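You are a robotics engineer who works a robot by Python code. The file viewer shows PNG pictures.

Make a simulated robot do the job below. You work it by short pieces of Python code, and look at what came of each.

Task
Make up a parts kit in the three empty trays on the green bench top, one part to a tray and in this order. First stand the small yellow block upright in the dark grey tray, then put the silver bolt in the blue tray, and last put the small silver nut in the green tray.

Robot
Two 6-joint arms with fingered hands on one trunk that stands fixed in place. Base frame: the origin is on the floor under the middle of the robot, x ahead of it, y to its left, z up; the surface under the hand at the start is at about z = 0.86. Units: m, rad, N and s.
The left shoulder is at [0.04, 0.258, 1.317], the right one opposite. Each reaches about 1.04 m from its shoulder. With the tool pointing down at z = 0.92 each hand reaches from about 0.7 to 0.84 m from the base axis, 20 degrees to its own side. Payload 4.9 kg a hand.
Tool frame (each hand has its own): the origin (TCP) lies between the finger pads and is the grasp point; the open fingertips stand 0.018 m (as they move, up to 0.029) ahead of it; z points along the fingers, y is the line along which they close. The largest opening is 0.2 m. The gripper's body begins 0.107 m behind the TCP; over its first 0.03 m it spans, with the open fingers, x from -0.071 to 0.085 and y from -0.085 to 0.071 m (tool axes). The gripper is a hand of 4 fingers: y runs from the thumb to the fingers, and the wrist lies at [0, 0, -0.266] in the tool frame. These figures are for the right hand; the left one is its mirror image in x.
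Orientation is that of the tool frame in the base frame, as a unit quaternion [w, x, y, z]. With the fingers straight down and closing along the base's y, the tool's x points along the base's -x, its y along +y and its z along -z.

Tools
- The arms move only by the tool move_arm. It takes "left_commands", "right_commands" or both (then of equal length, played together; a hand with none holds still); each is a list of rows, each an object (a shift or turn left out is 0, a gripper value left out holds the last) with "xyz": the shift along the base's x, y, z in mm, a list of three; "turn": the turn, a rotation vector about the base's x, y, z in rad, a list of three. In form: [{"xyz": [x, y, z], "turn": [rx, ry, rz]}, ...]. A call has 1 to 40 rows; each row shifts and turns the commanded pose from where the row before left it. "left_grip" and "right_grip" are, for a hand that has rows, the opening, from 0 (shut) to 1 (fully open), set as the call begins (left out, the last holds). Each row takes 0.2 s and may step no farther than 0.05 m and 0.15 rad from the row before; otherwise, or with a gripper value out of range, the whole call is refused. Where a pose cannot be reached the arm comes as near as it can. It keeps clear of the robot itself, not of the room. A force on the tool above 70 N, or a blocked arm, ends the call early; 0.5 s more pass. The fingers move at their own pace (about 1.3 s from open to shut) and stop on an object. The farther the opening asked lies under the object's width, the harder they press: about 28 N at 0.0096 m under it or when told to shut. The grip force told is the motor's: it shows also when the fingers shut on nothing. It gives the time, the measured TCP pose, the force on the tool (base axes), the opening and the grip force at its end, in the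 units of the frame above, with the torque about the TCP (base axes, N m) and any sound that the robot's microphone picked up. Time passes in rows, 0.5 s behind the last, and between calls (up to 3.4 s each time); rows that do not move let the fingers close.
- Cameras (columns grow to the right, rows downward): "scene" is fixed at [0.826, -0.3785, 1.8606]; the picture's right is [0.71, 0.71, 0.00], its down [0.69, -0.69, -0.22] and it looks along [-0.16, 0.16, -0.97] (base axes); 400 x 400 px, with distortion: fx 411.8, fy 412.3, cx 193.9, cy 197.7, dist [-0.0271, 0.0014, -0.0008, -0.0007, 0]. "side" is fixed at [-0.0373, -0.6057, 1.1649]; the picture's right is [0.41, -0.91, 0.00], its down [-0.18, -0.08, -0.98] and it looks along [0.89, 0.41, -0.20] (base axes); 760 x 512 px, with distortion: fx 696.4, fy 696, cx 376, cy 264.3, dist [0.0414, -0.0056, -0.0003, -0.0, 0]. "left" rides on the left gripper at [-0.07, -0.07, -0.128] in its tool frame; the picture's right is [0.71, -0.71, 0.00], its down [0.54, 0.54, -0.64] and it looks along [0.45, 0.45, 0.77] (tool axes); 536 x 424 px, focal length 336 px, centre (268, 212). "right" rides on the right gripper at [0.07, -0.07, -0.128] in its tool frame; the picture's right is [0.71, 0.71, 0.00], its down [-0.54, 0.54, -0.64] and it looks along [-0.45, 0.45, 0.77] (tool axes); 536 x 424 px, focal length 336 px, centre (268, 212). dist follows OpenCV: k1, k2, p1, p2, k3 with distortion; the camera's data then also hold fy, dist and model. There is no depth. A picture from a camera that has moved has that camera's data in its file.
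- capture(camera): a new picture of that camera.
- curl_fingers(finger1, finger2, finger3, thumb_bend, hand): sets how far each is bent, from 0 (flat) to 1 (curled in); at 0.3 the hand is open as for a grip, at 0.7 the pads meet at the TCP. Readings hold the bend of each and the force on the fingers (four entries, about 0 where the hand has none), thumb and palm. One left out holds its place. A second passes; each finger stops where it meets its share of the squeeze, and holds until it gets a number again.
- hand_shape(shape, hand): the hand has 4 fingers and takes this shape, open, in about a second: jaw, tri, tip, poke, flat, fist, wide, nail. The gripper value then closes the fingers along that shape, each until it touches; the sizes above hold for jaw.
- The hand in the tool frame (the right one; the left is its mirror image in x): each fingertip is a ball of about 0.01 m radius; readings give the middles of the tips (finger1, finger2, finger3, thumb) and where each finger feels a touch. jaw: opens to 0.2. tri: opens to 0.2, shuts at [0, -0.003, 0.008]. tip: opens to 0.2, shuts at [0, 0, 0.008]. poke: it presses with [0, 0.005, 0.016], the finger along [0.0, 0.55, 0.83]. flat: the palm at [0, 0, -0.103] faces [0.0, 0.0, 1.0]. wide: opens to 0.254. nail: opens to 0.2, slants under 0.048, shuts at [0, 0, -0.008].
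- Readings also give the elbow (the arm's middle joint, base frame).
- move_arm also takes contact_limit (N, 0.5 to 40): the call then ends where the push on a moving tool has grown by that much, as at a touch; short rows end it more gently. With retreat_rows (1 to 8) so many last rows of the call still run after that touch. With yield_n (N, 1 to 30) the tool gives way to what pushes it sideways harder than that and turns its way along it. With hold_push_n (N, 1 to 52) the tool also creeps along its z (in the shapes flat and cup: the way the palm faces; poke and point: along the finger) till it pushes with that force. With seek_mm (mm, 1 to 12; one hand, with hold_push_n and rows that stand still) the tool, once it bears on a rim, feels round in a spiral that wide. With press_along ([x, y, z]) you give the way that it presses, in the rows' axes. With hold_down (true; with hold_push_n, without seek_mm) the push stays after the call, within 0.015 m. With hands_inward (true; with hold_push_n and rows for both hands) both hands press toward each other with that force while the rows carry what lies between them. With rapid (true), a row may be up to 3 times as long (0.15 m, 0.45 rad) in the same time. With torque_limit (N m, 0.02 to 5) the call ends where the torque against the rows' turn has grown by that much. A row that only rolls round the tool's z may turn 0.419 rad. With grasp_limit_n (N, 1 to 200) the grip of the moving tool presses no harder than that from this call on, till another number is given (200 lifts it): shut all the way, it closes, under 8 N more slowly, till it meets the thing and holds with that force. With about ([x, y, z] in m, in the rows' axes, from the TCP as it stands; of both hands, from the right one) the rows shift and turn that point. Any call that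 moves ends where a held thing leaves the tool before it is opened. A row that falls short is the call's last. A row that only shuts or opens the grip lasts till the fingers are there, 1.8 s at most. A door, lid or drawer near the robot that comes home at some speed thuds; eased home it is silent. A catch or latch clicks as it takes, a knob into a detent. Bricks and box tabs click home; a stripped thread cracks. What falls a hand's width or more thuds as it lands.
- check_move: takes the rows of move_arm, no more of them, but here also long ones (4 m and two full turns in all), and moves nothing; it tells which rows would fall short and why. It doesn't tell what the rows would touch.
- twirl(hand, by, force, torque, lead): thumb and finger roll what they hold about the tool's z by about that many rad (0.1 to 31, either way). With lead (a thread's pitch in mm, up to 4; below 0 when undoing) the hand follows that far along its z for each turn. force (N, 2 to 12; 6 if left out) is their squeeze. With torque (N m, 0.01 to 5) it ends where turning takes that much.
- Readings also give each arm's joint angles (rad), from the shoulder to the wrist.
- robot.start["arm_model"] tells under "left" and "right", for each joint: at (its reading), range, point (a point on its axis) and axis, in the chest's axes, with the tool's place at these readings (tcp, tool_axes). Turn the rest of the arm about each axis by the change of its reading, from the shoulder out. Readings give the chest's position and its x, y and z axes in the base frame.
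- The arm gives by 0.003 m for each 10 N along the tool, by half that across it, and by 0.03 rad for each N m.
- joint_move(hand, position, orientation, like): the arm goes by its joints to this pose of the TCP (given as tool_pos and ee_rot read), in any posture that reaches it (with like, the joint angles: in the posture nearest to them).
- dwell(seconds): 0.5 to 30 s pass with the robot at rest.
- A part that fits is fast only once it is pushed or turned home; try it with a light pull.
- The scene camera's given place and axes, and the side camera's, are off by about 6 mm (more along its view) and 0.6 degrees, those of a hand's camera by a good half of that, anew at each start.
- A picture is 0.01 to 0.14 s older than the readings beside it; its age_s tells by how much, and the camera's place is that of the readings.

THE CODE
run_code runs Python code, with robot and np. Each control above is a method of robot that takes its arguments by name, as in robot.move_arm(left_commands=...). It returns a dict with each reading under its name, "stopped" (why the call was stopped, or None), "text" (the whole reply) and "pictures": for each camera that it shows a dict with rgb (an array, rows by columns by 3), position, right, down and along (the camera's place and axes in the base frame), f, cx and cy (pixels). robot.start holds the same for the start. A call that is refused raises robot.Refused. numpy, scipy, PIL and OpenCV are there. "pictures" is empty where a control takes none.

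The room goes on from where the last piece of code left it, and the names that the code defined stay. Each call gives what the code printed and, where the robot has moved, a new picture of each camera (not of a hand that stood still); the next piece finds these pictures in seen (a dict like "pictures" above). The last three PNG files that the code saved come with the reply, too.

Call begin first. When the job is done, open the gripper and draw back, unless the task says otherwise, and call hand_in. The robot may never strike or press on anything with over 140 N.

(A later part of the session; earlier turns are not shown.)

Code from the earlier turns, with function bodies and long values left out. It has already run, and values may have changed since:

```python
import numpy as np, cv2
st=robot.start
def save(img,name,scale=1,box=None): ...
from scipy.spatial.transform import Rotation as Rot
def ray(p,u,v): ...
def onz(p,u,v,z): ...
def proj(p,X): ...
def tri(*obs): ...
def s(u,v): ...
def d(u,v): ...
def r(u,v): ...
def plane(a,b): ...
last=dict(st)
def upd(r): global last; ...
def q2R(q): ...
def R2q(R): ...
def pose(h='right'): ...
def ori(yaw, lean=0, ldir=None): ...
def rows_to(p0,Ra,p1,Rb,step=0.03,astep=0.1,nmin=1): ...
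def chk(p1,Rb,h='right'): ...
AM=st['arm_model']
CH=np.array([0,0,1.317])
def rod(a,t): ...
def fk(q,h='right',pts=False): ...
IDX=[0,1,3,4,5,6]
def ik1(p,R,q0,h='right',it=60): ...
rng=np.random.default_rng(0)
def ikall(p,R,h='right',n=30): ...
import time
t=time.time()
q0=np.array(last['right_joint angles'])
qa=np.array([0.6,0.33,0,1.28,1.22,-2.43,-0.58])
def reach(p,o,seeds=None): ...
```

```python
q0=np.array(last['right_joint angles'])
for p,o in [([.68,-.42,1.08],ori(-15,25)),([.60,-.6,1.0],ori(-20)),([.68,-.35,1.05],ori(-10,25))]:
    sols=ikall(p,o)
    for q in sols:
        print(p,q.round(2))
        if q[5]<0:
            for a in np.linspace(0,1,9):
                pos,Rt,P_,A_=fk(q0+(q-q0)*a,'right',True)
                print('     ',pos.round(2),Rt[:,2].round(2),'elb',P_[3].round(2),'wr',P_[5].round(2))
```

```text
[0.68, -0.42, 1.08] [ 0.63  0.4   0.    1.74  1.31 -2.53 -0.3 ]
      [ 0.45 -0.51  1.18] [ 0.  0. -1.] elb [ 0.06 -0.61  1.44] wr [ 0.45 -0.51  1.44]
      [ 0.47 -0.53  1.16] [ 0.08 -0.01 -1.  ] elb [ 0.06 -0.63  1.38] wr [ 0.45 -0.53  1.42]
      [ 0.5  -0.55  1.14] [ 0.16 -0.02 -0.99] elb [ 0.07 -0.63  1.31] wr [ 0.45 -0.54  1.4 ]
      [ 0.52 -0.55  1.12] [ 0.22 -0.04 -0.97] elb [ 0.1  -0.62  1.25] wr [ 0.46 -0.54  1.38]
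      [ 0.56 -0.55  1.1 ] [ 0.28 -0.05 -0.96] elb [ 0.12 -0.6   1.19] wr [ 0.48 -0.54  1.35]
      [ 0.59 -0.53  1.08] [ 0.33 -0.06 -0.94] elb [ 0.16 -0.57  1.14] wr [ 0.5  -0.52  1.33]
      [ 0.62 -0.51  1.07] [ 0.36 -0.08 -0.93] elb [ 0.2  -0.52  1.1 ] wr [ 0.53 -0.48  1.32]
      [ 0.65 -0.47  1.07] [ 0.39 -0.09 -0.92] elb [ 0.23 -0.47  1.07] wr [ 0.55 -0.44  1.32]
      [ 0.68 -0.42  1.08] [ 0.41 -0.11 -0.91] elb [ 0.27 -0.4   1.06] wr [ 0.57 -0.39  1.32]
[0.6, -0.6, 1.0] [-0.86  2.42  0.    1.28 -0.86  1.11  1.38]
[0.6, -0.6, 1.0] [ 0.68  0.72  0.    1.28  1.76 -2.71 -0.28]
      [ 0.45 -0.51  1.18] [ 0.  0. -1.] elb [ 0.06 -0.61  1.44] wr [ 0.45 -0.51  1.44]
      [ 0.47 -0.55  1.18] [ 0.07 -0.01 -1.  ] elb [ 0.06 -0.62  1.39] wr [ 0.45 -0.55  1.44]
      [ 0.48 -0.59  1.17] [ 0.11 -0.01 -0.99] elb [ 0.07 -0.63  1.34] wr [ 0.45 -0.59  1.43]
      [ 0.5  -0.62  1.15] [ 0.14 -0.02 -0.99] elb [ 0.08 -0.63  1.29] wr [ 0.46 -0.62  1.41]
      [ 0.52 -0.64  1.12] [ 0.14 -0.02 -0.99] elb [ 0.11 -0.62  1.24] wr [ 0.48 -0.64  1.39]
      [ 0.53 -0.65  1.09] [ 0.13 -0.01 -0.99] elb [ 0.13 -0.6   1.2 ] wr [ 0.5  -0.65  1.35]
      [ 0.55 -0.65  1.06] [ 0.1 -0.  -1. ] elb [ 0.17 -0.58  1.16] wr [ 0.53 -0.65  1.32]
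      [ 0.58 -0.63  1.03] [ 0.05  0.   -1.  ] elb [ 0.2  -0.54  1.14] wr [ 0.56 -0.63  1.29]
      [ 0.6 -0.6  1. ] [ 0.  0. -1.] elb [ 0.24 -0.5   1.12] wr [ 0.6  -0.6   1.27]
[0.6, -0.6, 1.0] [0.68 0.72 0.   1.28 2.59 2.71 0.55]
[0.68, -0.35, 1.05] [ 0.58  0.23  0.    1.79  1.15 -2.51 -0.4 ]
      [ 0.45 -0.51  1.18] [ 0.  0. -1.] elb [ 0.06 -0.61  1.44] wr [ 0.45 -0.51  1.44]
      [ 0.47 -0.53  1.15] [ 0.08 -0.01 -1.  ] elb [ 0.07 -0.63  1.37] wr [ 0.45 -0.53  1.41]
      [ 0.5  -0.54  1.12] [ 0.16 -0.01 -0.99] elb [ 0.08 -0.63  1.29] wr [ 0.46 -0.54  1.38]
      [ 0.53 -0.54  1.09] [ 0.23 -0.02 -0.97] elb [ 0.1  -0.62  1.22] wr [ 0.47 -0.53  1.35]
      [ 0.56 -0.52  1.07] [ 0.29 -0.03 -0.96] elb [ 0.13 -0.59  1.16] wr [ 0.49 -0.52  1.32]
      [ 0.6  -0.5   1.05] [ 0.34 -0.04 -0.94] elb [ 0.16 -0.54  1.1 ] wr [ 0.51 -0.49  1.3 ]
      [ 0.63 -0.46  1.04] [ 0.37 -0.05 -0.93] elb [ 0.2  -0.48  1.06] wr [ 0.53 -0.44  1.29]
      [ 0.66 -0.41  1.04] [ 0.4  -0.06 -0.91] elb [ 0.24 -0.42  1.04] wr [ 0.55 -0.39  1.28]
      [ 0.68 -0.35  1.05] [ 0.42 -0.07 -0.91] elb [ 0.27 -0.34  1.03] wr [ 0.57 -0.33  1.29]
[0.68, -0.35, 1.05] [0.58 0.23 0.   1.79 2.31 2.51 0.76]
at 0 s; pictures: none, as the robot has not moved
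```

```python
print('bottle',onz(*d(1316,688),.865))
views=[]
def snap(cam='right'):
    r=robot.capture(camera=cam); return r['pictures'][cam]
def show(r,h='right'):
    print('stopped',r.get('stopped'),'t',r.get('time_s'),'pos',r[h+'_tool_pos'],'rot',r[h+'_ee_rot'],'F',r[h+'_force'],'open',r[h+'_opening'],'gf',r[h+'_grip_force'],'q',r[h+'_joint angles'])
r=upd(robot.joint_move(hand='right',position=[.68,-.42,1.08],orientation=R2q(ori(-15,25)),like=[0.63,0.4,0,1.74,1.31,-2.53,-0.3]))
print(r['text'])
```

```text
bottle [ 0.9774 -0.5756  0.865 ]
time_s: 5.3
left_tool_pos: [0.762, 0.0744, 1.0474]
left_ee_rot: [0.0, 0.174, 0.985, 0.0]
left_force: [-0.1, -0.9, 0.1]
left_torque: [0.0, 0.04, 0.02]
left_opening: 0.1997
left_grip_force: 0.0
left_shape: jaw
left_bend: [0.3, 0.3, 0.3, 0.3]
left_finger forces: [0.0, 0.0, 0.0, 0.1, 0.1, 0.0]
left_fingertips: [[-0.1102, 0.0003, 0.0071], [0.0004, 0.1098, 0.0085], [0.11, -0.0004, 0.0076], [0.0005, -0.1102, 0.0079]]
left_joint angles: [1.18, -0.267, 0.0, 0.721, 0.852, -2.466, 2.391]
left_elbow: [0.3847, 0.1611, 1.2106]
right_tool_pos: [0.6794, -0.4192, 1.0802]
right_ee_rot: [0.215, 0.128, 0.968, -0.029]
right_force: [-0.4, -0.2, 0.1]
right_torque: [-0.02, 0.02, 0.02]
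right_opening: 0.2
right_grip_force: 0.1
right_shape: jaw
right_bend: [0.3, 0.3, 0.3, 0.3]
right_finger forces: [0.0, 0.0, 0.0, 0.1, 0.0, 0.0]
right_fingertips: [[0.1088, 0.0003, 0.0077], [0.0005, 0.109, 0.0082], [-0.109, -0.0003, 0.0076], [0.0006, -0.1103, 0.0075]]
right_joint angles: [0.635, 0.398, 0.0, 1.738, 1.307, -2.532, -0.295]
right_elbow: [0.2718, -0.4038, 1.0579]
chest position: [0.0009, -0.0002, 1.3184]
chest axes: [[1.0, 0.0, -0.0001], [0.0, 1.0, -0.0001], [0.0001, 0.0001, 1.0]]
at 5 s; pictures: scene, right, side
```

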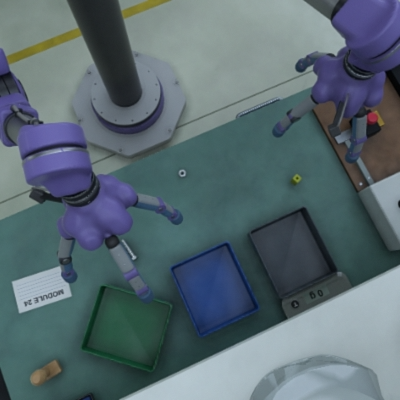

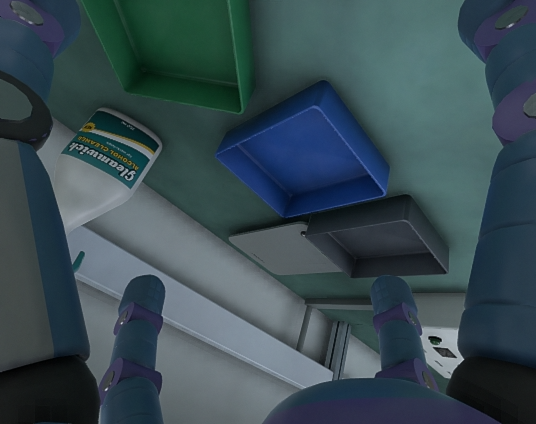

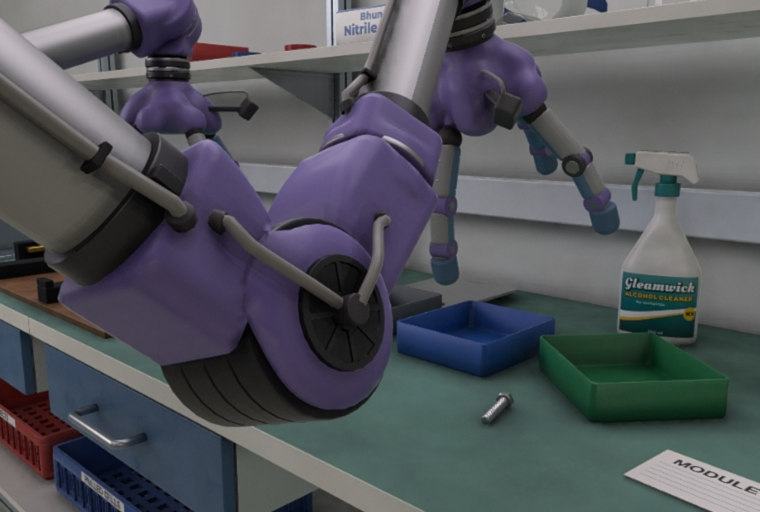

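```python
views.append(('v1',seen['right'],pose()))
def fing(r,h='right'):
    print(r[h+'_shape'],'open',r[h+'_opening'],'bend',r[h+'_bend'],'tips',r[h+'_fingertips'],'ff',r[h+'_finger forces'],'gf',r[h+'_grip_force'])
Z=[{'xyz':[0,0,0]}]
def grip(g,n=1,**k):
    return upd(robot.move_arm(right_commands=Z*n,right_grip=g,**k))
r=upd(robot.hand_shape(shape='tip',hand='right'));fing(r)
r=grip(0.2,3);fing(r)
im1=snap('side')['rgb'];im1s=snap('scene')['rgb'];im1r=snap('right')['rgb']
r=upd(robot.curl_fingers(finger1=0.0,finger3=0.0,hand='right'));fing(r)
r=upd(robot.dwell(seconds=0.5));fing(r)
im2=snap('side')['rgb'];im2s=snap('scene')['rgb'];im2r=snap('right')['rgb']
save(np.hstack([im1,im2]),'a.png',1)
save(np.hstack([im1s,im2s]),'b.png',2)
save(np.hstack([im1r,im2r]),'c.png',1.4)
```

```text
tip open 0.2 bend [0.0, 0.3, 0.0, 0.3] tips [[0.1444, 0.0006, -0.0122], [0.0005, 0.109, 0.0082], [-0.1441, 0.0008, -0.0114], [0.0006, -0.1103, 0.0075]] ff [0.1, 0.0, 0.1, 0.0, 0.1, 0.0] gf 0.0
tip open 0.04 bend [0.0, 0.62, 0.0, 0.62] tips [[0.1452, 0.0008, -0.0125], [0.0, 0.0294, 0.0088], [-0.1448, 0.0006, -0.0118], [0.001, -0.0288, 0.0081]] ff [0.1, 0.0, 0.0, 0.1, 0.0, 0.0] gf 0.1
fingers open 0.1296 bend [0.0, 0.62, 0.0, 0.62] tips [[0.1412, 0.0001, -0.0107], [0.0, 0.0294, 0.0088], [-0.141, -0.0006, -0.0109], [0.0001, -0.0306, 0.008]] ff [0.0, 0.1, 0.0, 0.1, 0.1, 0.0] gf 0.0
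fingers open 0.1297 bend [0.0, 0.62, 0.0, 0.62] tips [[0.1411, -0.0005, -0.0099], [0.0, 0.0294, 0.0088], [-0.1411, 0.0003, -0.0107], [0.0001, -0.0306, 0.008]] ff [0.0, 0.0, 0.0, 0.1, 0.0, 0.1] gf 0.0
at 12 s; pictures: scene, right, side, a.png, b.png, c.png
```

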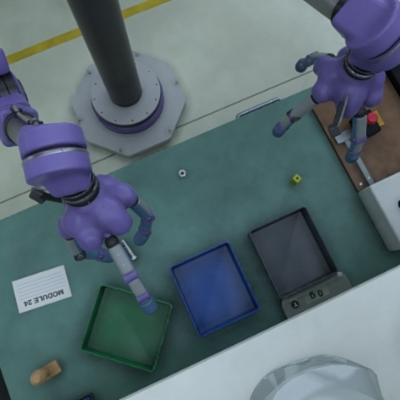

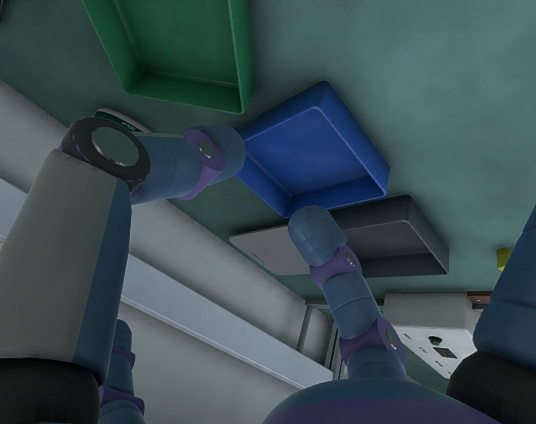

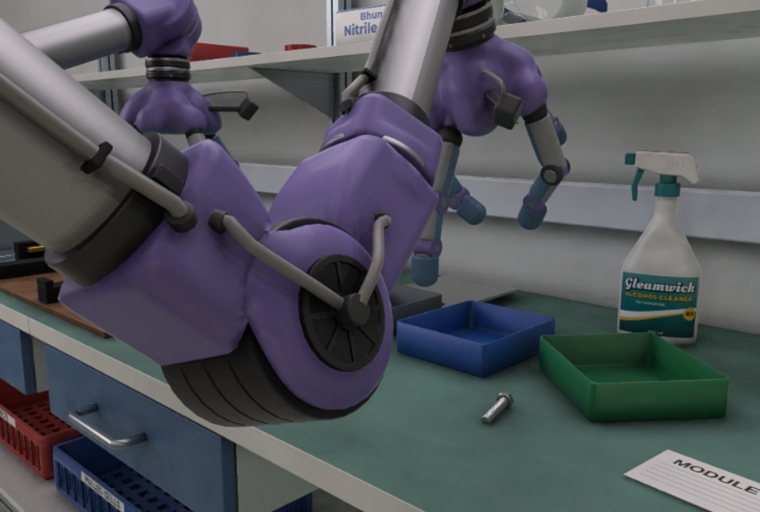

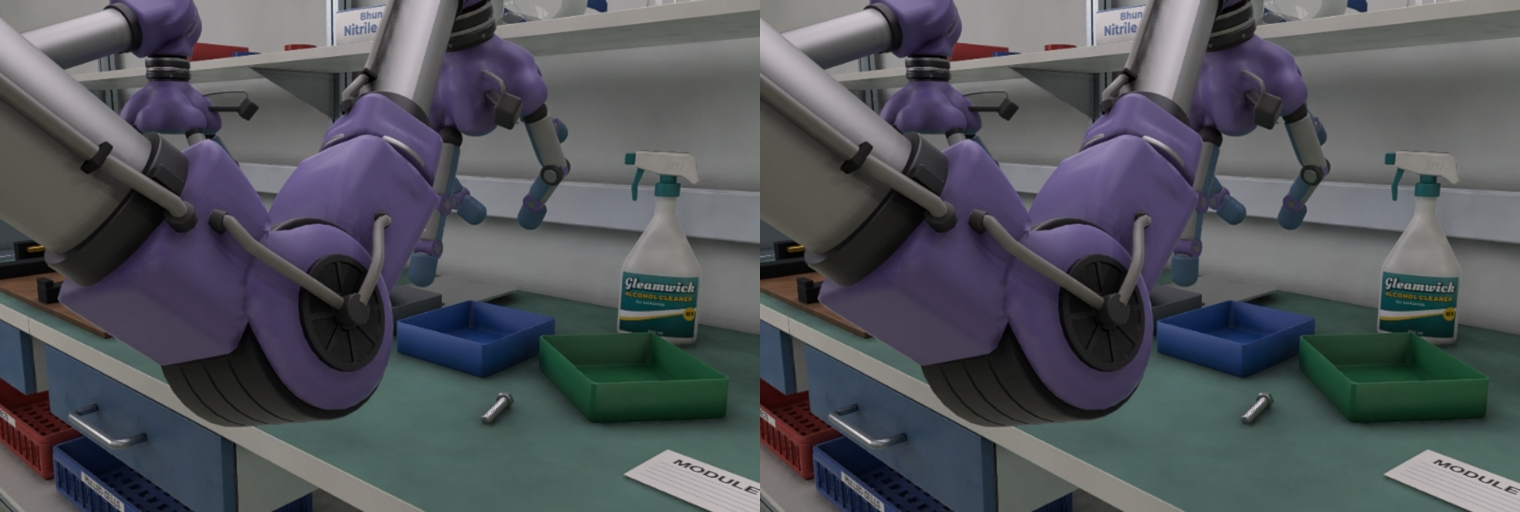

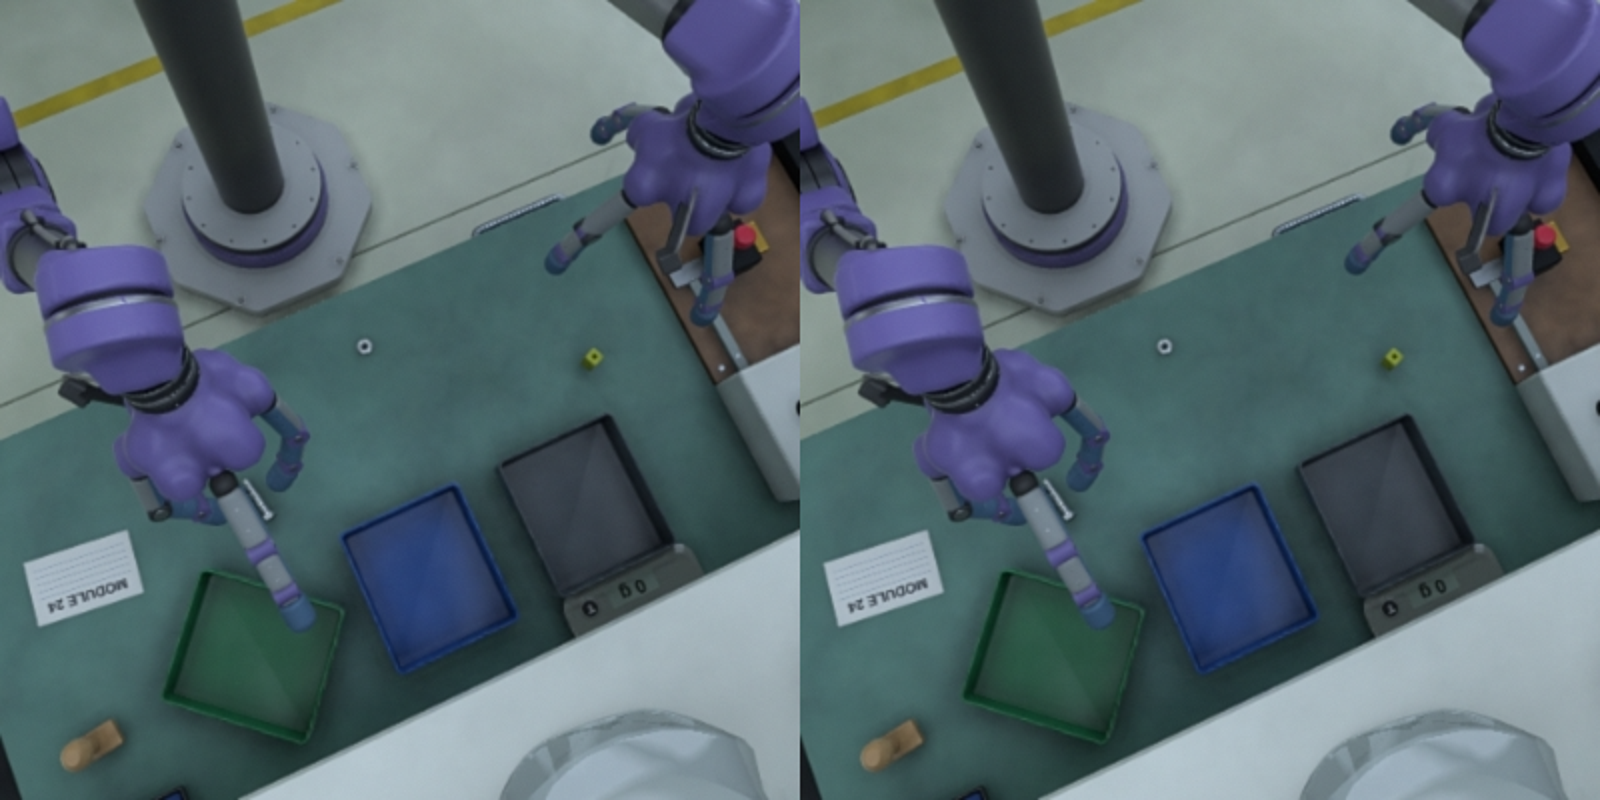

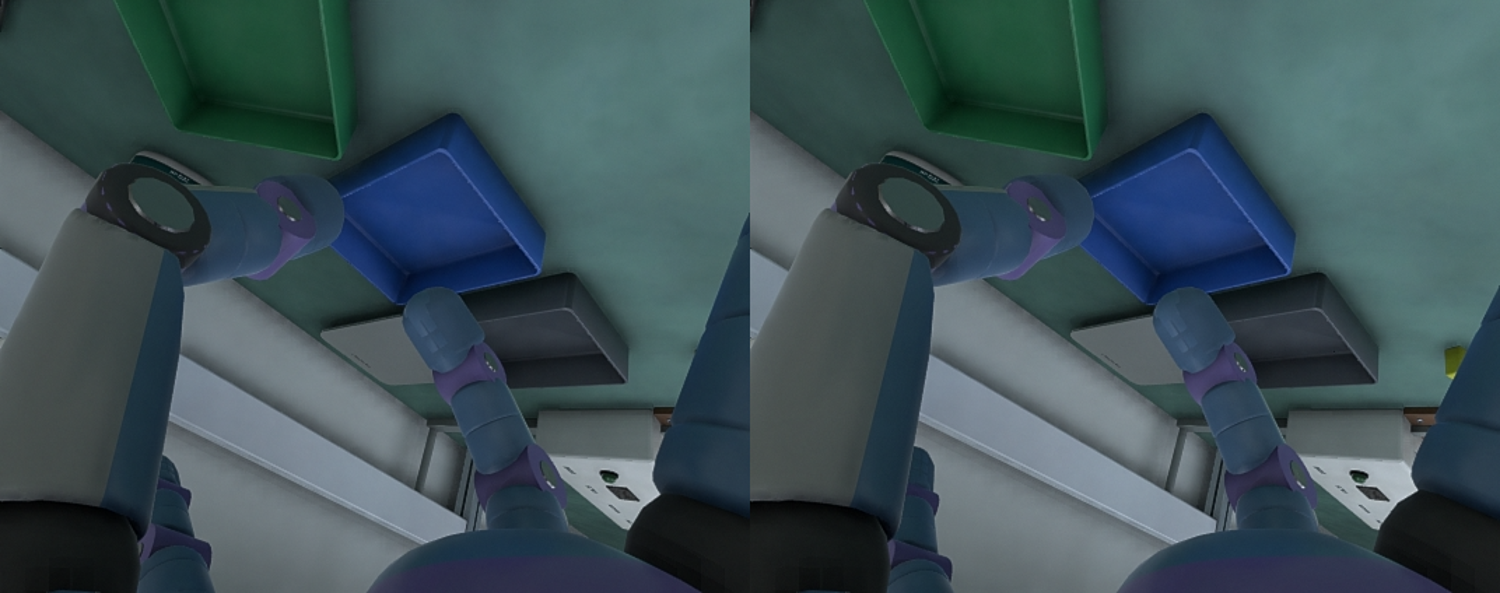

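```python
ims=[]
for b in [0.15,0.5,0.6,0.7,0.8,0.9,1.0]:
    r=upd(robot.curl_fingers(finger1=b,hand='right'));fing(r)
    if b in (0.8,1.0): ims.append((snap('side')['rgb'][0:300,380:680],snap('right')['rgb']))
r=upd(robot.curl_fingers(finger2=0.69,thumb_bend=0.69,hand='right'));fing(r)
ims.append((snap('side')['rgb'][0:300,380:680],snap('right')['rgb']))
save(np.hstack([i[0] for i in ims]),'a.png',1.7)
save(np.hstack([i[1] for i in ims]),'b.png',1)
```

```text
fingers open 0.1217 bend [0.15, 0.62, 0.0, 0.62] tips [[0.133, -0.0001, -0.0047], [0.0, 0.0294, 0.0088], [-0.1411, 0.0003, -0.0107], [0.0001, -0.0306, 0.008]] ff [0.0, 0.1, 0.0, 0.0, 0.0, 0.0] gf 0.0
fingers open 0.0719 bend [0.41, 0.62, 0.0, 0.62] tips [[0.0817, 0.0002, 0.0131], [0.0, 0.0294, 0.0088], [-0.1411, 0.0003, -0.0107], [0.0001, -0.0306, 0.008]] ff [0.0, 0.1, 0.0, 0.1, 0.1, 0.0] gf 0.0
fingers open 0.0327 bend [0.59, 0.62, 0.0, 0.62] tips [[0.0362, -0.0008, 0.0088], [0.0, 0.0294, 0.0088], [-0.1411, 0.0003, -0.0107], [0.0001, -0.0306, 0.008]] ff [0.0, 0.0, 0.0, 0.0, 0.0, 0.0] gf 0.0
fingers open 0.0187 bend [0.67, 0.62, 0.0, 0.62] tips [[0.0152, 0.0002, 0.0099], [0.0, 0.0294, 0.0088], [-0.1411, 0.0003, -0.0107], [0.0001, -0.0306, 0.008]] ff [0.0, 0.0, 0.1, 0.1, 0.0, 0.0] gf 0.2
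fingers open 0.0202 bend [0.79, 0.62, 0.0, 0.62] tips [[-0.0086, 0.001, -0.0075], [0.0, 0.0294, 0.0088], [-0.1411, 0.0003, -0.0107], [0.0001, -0.0306, 0.008]] ff [0.0, 0.0, 0.0, 0.1, 0.0, 0.1] gf 0.0
fingers open 0.0395 bend [0.89, 0.62, 0.0, 0.62] tips [[-0.0221, -0.0007, -0.0324], [0.0, 0.0294, 0.0088], [-0.1411, 0.0003, -0.0107], [0.0001, -0.0306, 0.008]] ff [0.0, 0.0, 0.0, 0.1, 0.0, 0.0] gf 0.1
fingers open 0.0607 bend [0.99, 0.62, 0.0, 0.62] tips [[-0.0256, 0.0003, -0.0558], [0.0, 0.0294, 0.0088], [-0.1411, 0.0003, -0.0107], [0.0001, -0.0306, 0.008]] ff [0.0, 0.1, 0.0, 0.0, 0.0, 0.0] gf 0.0
fingers open 0.0542 bend [1.0, 0.69, 0.0, 0.7] tips [[-0.0263, 0.0, -0.0575], [-0.0003, 0.0132, 0.007], [-0.1411, 0.0003, -0.0107], [-0.0004, -0.01, 0.0069]] ff [0.1, 0.0, 0.1, 0.0, 0.0, 0.0] gf 0.0
at 21 s; pictures: scene, right, side, a.png, b.png
```

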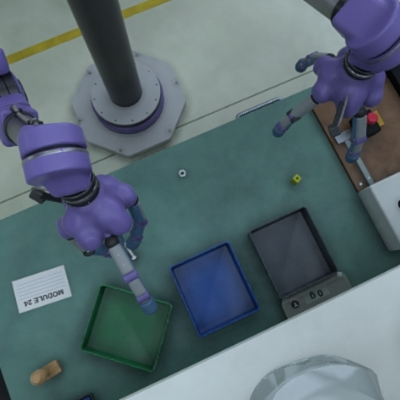

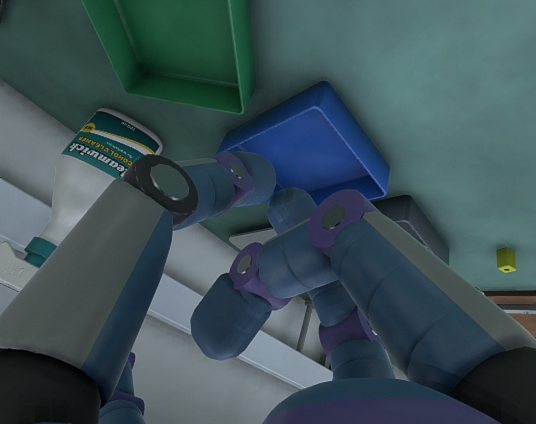

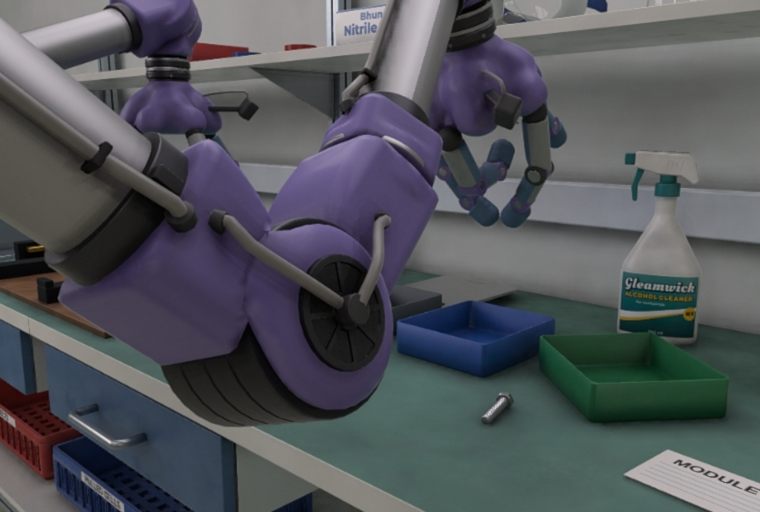

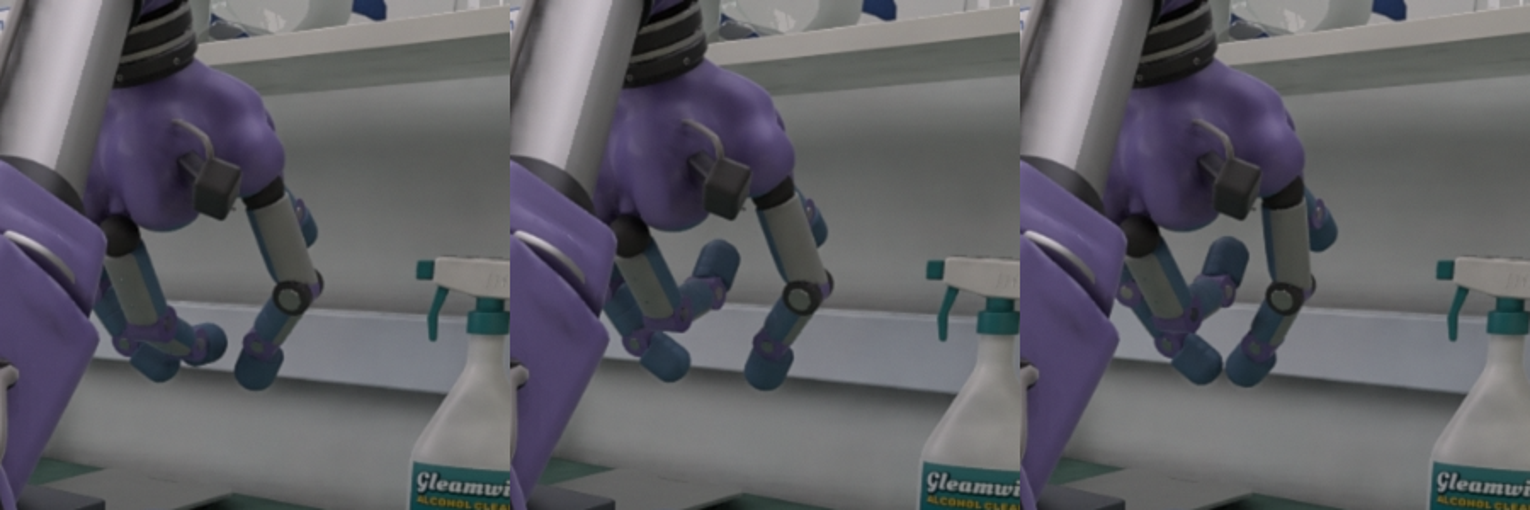

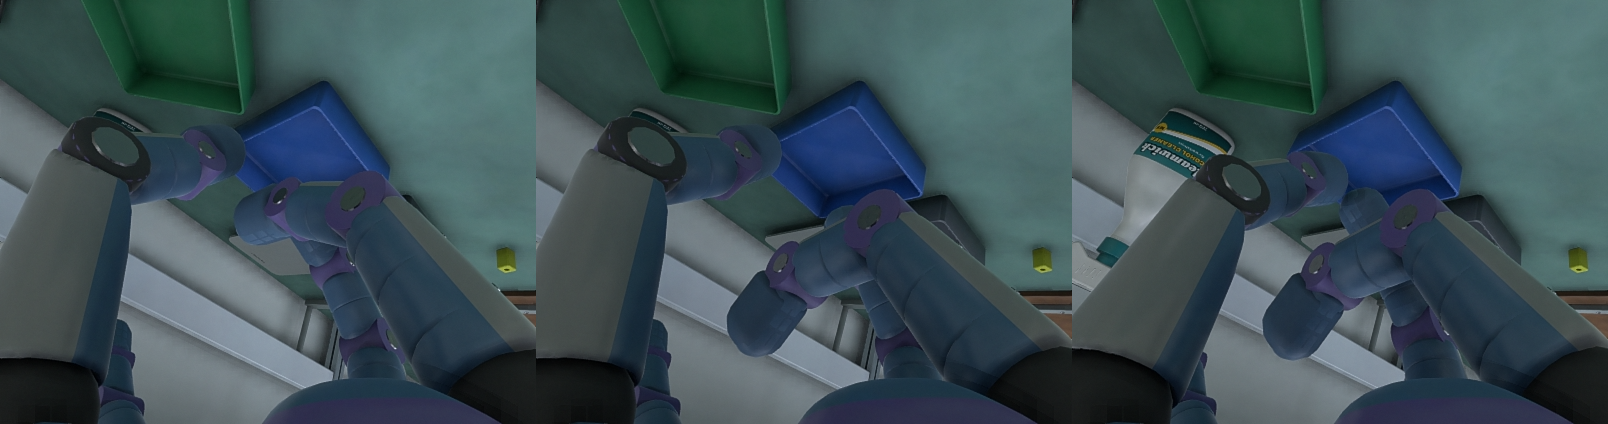

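```python
def path_ok(h,p1,Rb,n=8):
    p0,Ra=pose(h);q=np.array(last[h+'_joint angles']);rv=(Rb*Ra.inv()).as_rotvec();worst=0
    for a in np.linspace(0,1,n+1)[1:]:
        q,e=ik1(p0+(np.asarray(p1)-p0)*a,Rot.from_rotvec(rv*a)*Ra,q,h);worst=max(worst,e)
    return worst,q
def go(p1,Rb=None,h='right',step=0.025,astep=0.1,tail=1,force=False,**k):
    p0,Ra=pose(h)
    if Rb is None:Rb=Ra
    w,q=path_ok(h,p1,Rb)
    if w>1e-3 and not force: raise Exception('unreachable %s %s'%(w,q))
    rows=rows_to(p0,Ra,p1,Rb,step,astep)+Z*tail
    r=upd(getattr(robot,'move_arm')(**{h+'_commands':rows},**k));show(r,h);return r
r=upd(robot.hand_shape(shape='tip',hand='right'));fing(r)
lv=[]
for yaw in [-100,-180]:
    go([.762,.074,1.0475],ori(yaw),'left',astep=0.14)
    lv.append((snap('left'),pose('left')))
save(lv[0][0]['rgb'],'a.png',2);save(lv[1][0]['rgb'],'b.png',2)
print(path_ok('left',[.78,.28,1.05],ori(-180)))
print(path_ok('left',[.76,.28,1.08],ori(-180,15,0)))
```

```text
tip open 0.1353 bend [0.0, 0.45, 0.0, 0.42] tips [[0.1402, 0.0001, -0.0086], [-0.0008, 0.0727, 0.0105], [-0.1458, -0.0001, -0.0132], [-0.0004, -0.08, 0.0089]] ff [0.0, 0.1, 0.0, 0.0, 0.0, 0.0] gf 0.1
stopped None t 24.3 pos [0.7617, 0.0741, 1.0478] rot [0.002, 0.768, 0.64, 0.0] F [-0.3, 0.5, 0.3] open 0.1997 gf 0.1 q [1.176, -0.265, 0.0, 0.731, 0.859, -2.47, 0.991]
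stopped None t 26.7 pos [0.7618, 0.0745, 1.0477] rot [0.001, 1.0, 0.0, 0.001] F [0.1, 0.1, 0.0] open 0.1998 gf 0.2 q [1.178, -0.265, 0.0, 0.726, 0.855, -2.47, -0.4]
(np.float64(1.7943082921135454e-05), array([ 1.1759,  0.0319,  0.    ,  0.761 ,  1.0112, -2.5174, -0.5977]))
(np.float64(3.912510570468133e-05), array([ 0.9231,  0.0431,  0.    ,  1.3086,  1.0939, -2.5912, -0.5261]))
at 27 s; pictures: scene, right, left, side, a.png, b.png
```

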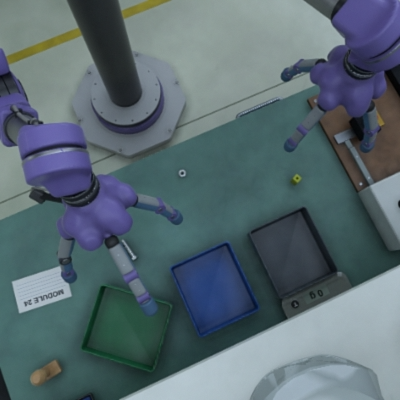

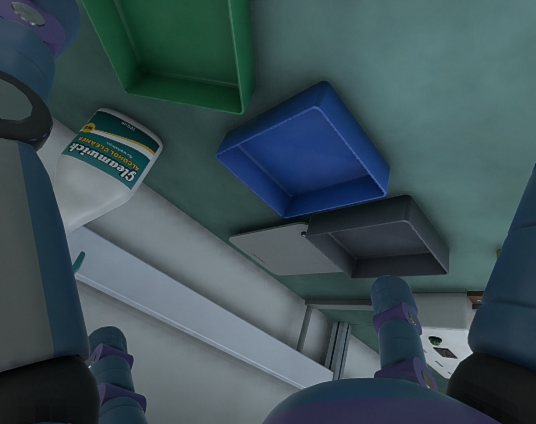

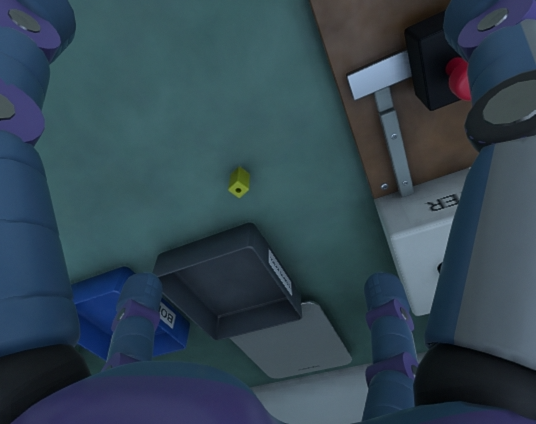

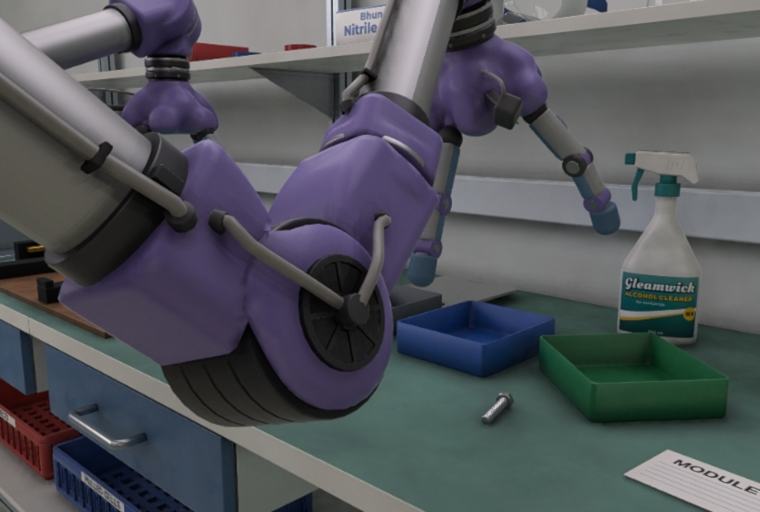

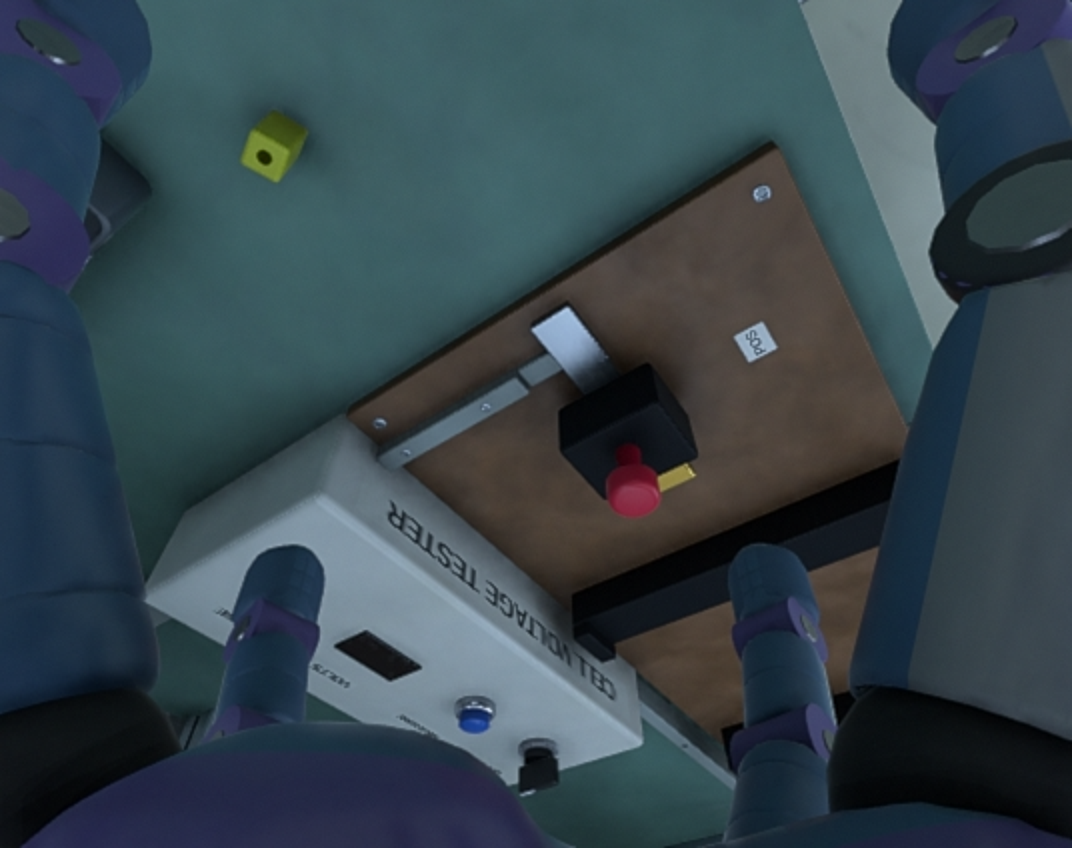

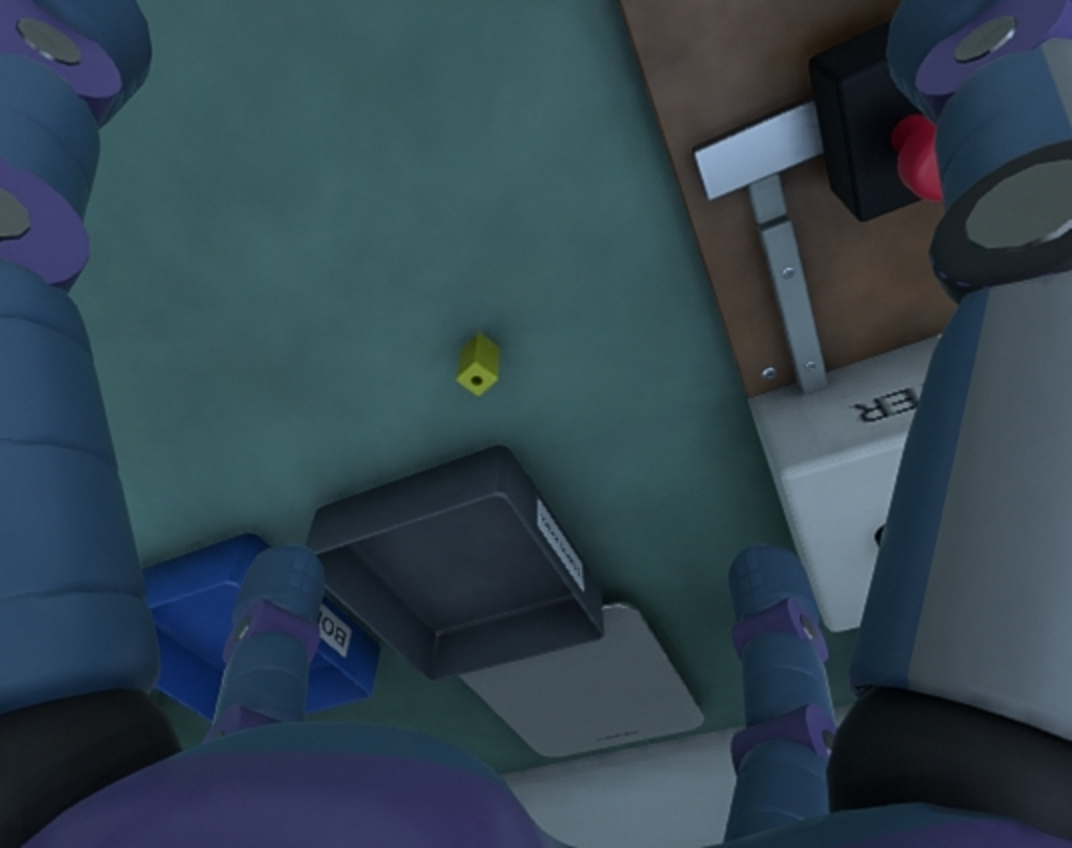

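```python
go([.78,.26,1.05],ori(-205),'left')
lv.append((snap('left'),pose('left')))
rv_=[]
for p,o in [([.70,-.30,1.0],ori(-15,10)),([.76,-.12,1.0],ori(0,5)),([.76,-.10,1.0],ori(60,5,0))]:
    go(p,o)
    rv_.append((snap('right'),pose('right')))
for i,n in enumerate('abc'): save(rv_[i][0]['rgb'],n+'.png',2)
```

```text
stopped None t 28.9 pos [0.7811, 0.2629, 1.0515] rot [-0.002, 0.977, -0.214, 0.002] F [-1.2, -0.1, -0.2] open 0.1998 gf 0.0 q [1.169, 0.005, 0.0, 0.775, 1.0, -2.524, -1.002]
stopped None t 30.5 pos [0.7012, -0.2996, 0.9993] rot [0.087, 0.129, 0.988, -0.012] F [0.1, 0.3, -0.2] open 0.1996 gf 0.1 q [0.726, 0.063, 0.0, 1.457, 1.154, -2.697, -0.201]
stopped None t 32.6 pos [0.7603, -0.1197, 1.0002] rot [0.043, 0.001, 0.999, 0.002] F [0.0, -0.1, -0.6] open 0.1996 gf 0.1 q [0.983, -0.223, 0.0, 0.972, 0.77, -2.402, -0.524]
stopped None t 35.5 pos [0.7594, -0.0995, 0.9994] rot [0.038, -0.501, 0.865, -0.021] F [0.4, 0.4, 0.0] open 0.1996 gf 0.0 q [0.993, -0.253, 0.0, 0.948, 0.73, -2.375, -1.574]
at 35 s; pictures: scene, right, left, side, a.png, b.png, c.png
```

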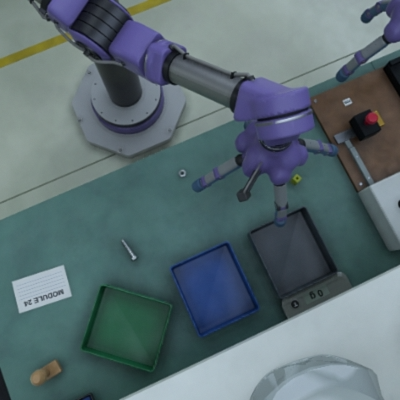

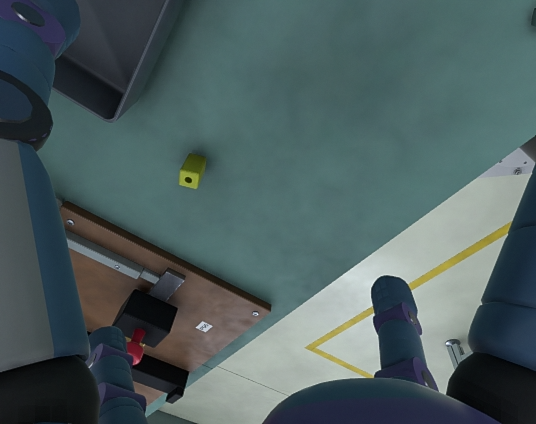

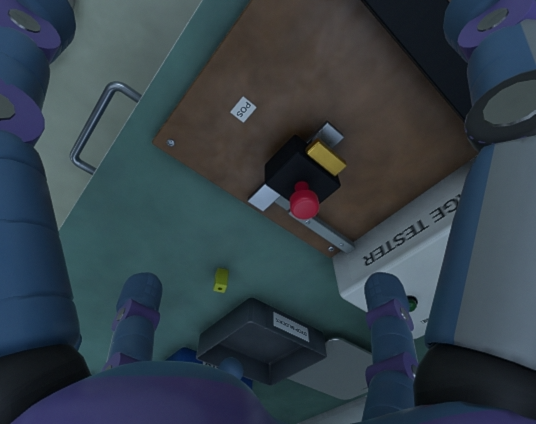

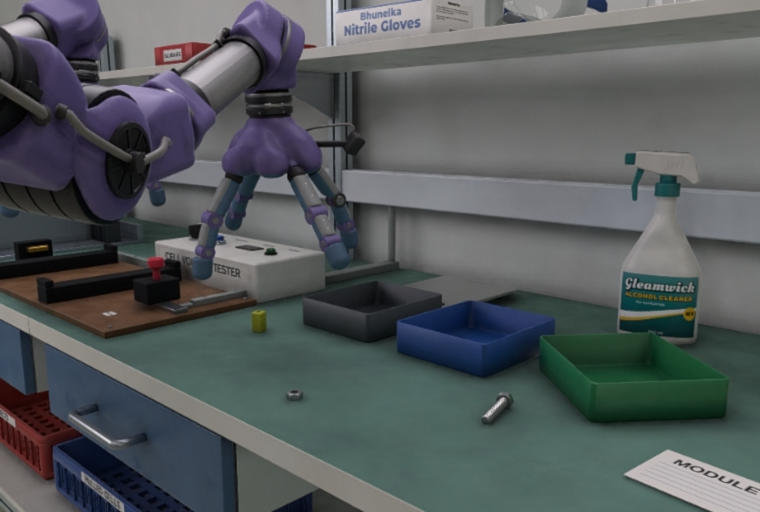

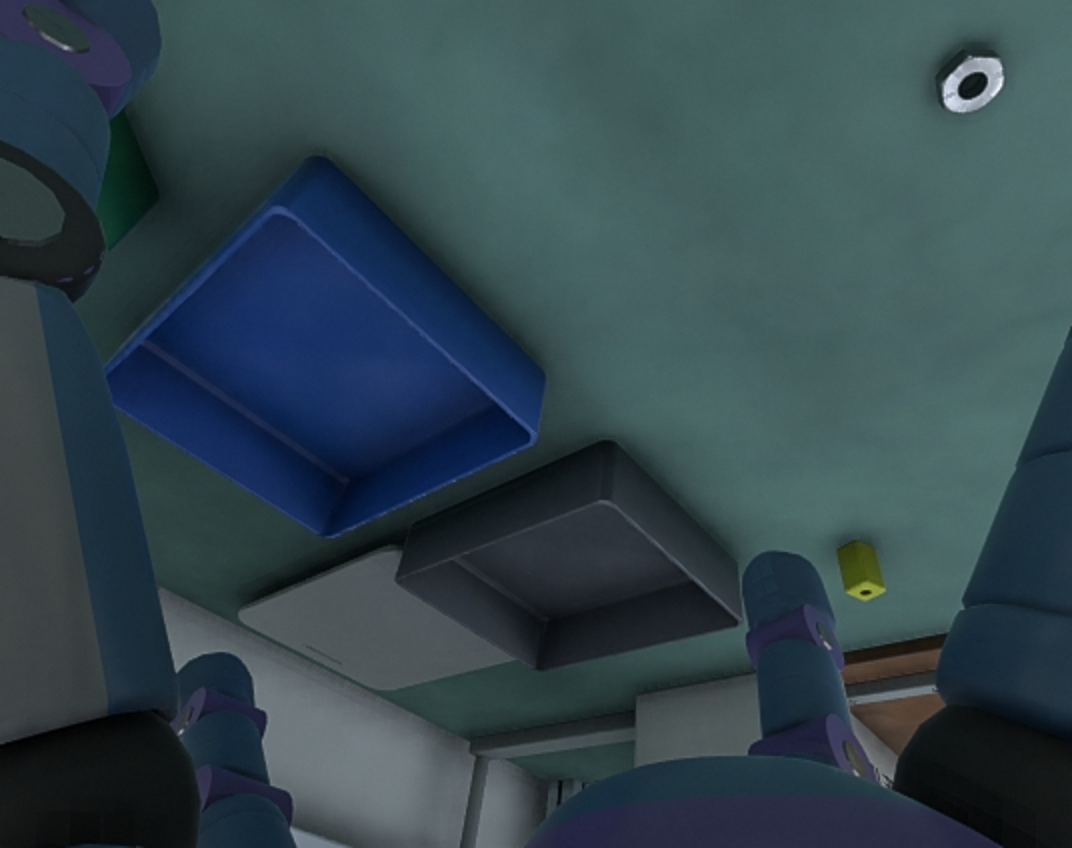

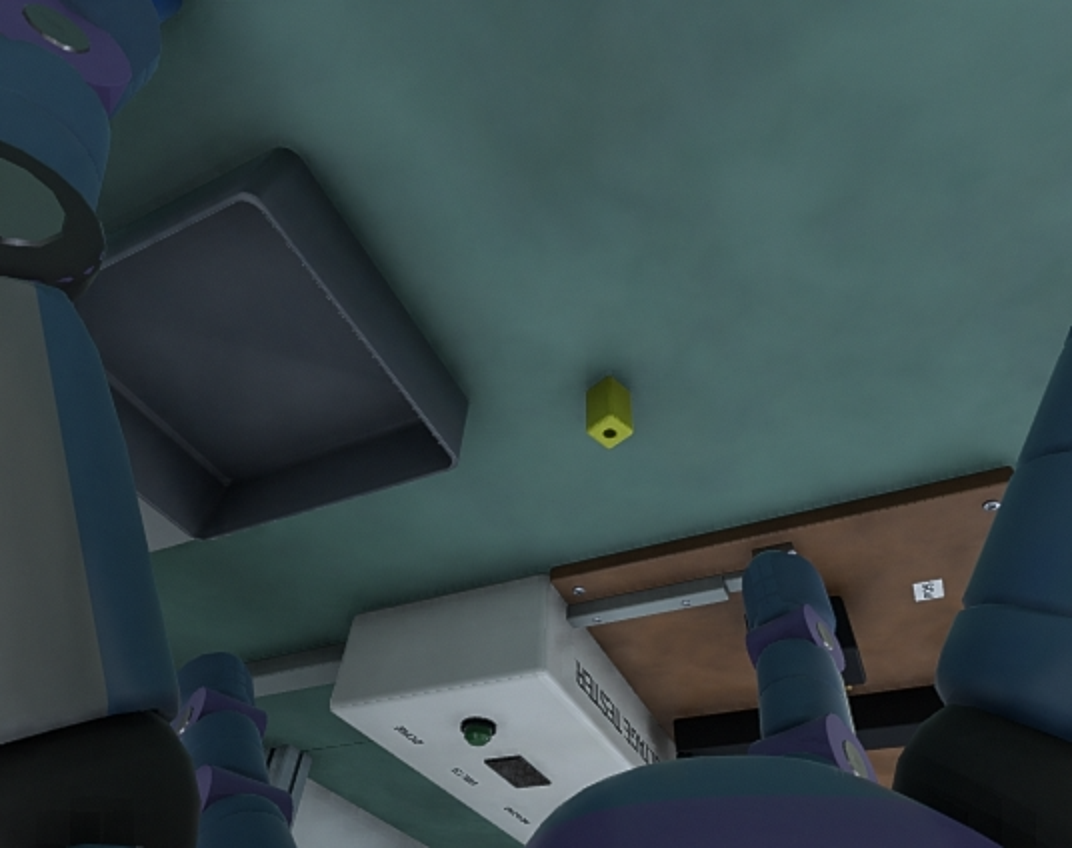

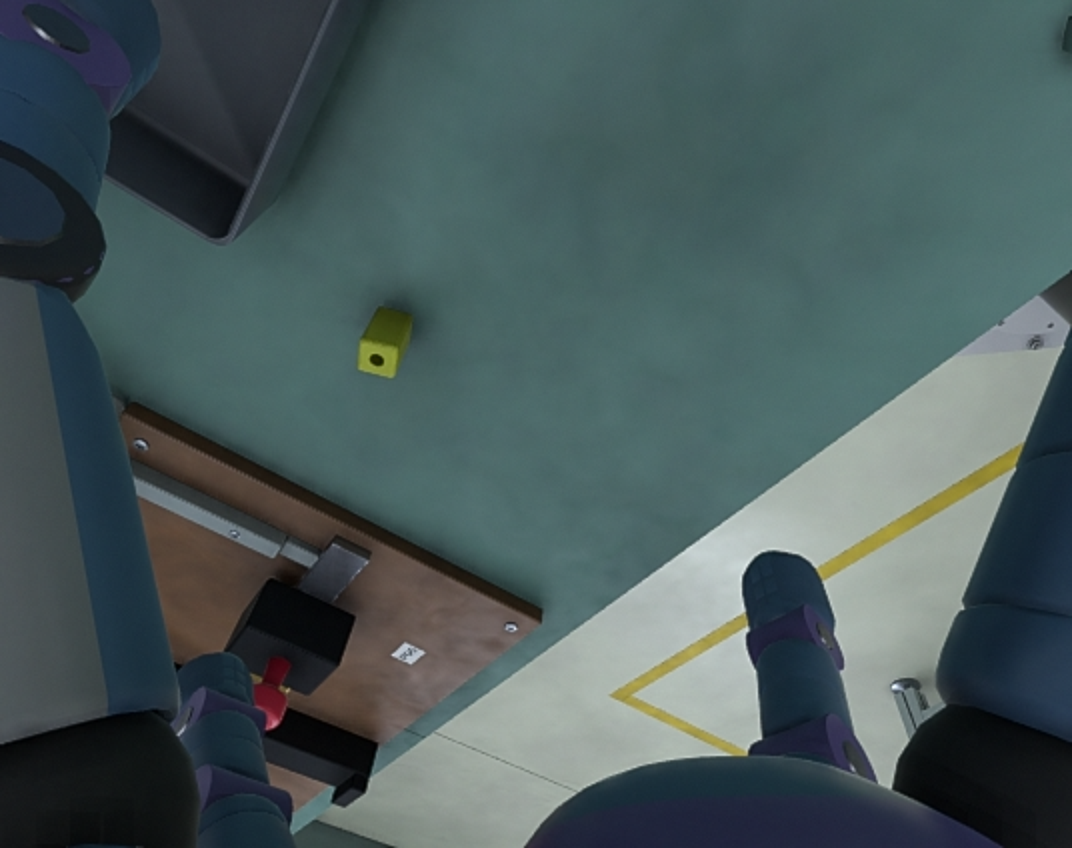

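```python
for p,o in [([.76,-.10,1.0],ori(130,0,0)),([.76,-.08,1.0],ori(-20,0,0)),([.76,-.06,1.0],ori(-80,0,0)),([.75,-.08,1.0],ori(-170,0,0))]:
    go(p,o,astep=0.14)
    rv_.append((snap('right'),pose('right')))
for i,n in zip([3,5,6],'abc'): save(rv_[i][0]['rgb'],n+'.png',2)
```

```text
stopped None t 37.6 pos [0.7605, -0.0993, 1.0009] rot [0.001, 0.907, -0.422, 0.002] F [0.3, -0.7, -0.3] open 0.1996 gf 0.2 q [1.089, -0.236, 0.0, 0.777, 0.789, -2.395, -2.761]
stopped None t 41.8 pos [0.76, -0.0811, 1.001] rot [0.001, 0.177, 0.984, -0.004] F [-0.9, -0.3, -0.3] open 0.1996 gf 0.2 q [1.11, -0.262, 0.0, 0.735, 0.754, -2.361, -0.133]
stopped None t 43.9 pos [0.7602, -0.0619, 0.9996] rot [0.001, 0.642, 0.767, 0.002] F [-0.5, 0.7, 0.0] open 0.1996 gf 0.0 q [1.127, -0.284, 0.0, 0.695, 0.724, -2.313, 0.899]
stopped None t 46.7 pos [0.7503, -0.0777, 0.9995] rot [0.002, 0.996, 0.087, 0.001] F [-1.1, -0.1, -0.5] open 0.1996 gf 0.0 q [1.065, -0.272, 0.0, 0.813, 0.784, -2.419, 2.515]
at 47 s; pictures: scene, right, side, a.png, b.png, c.png
```

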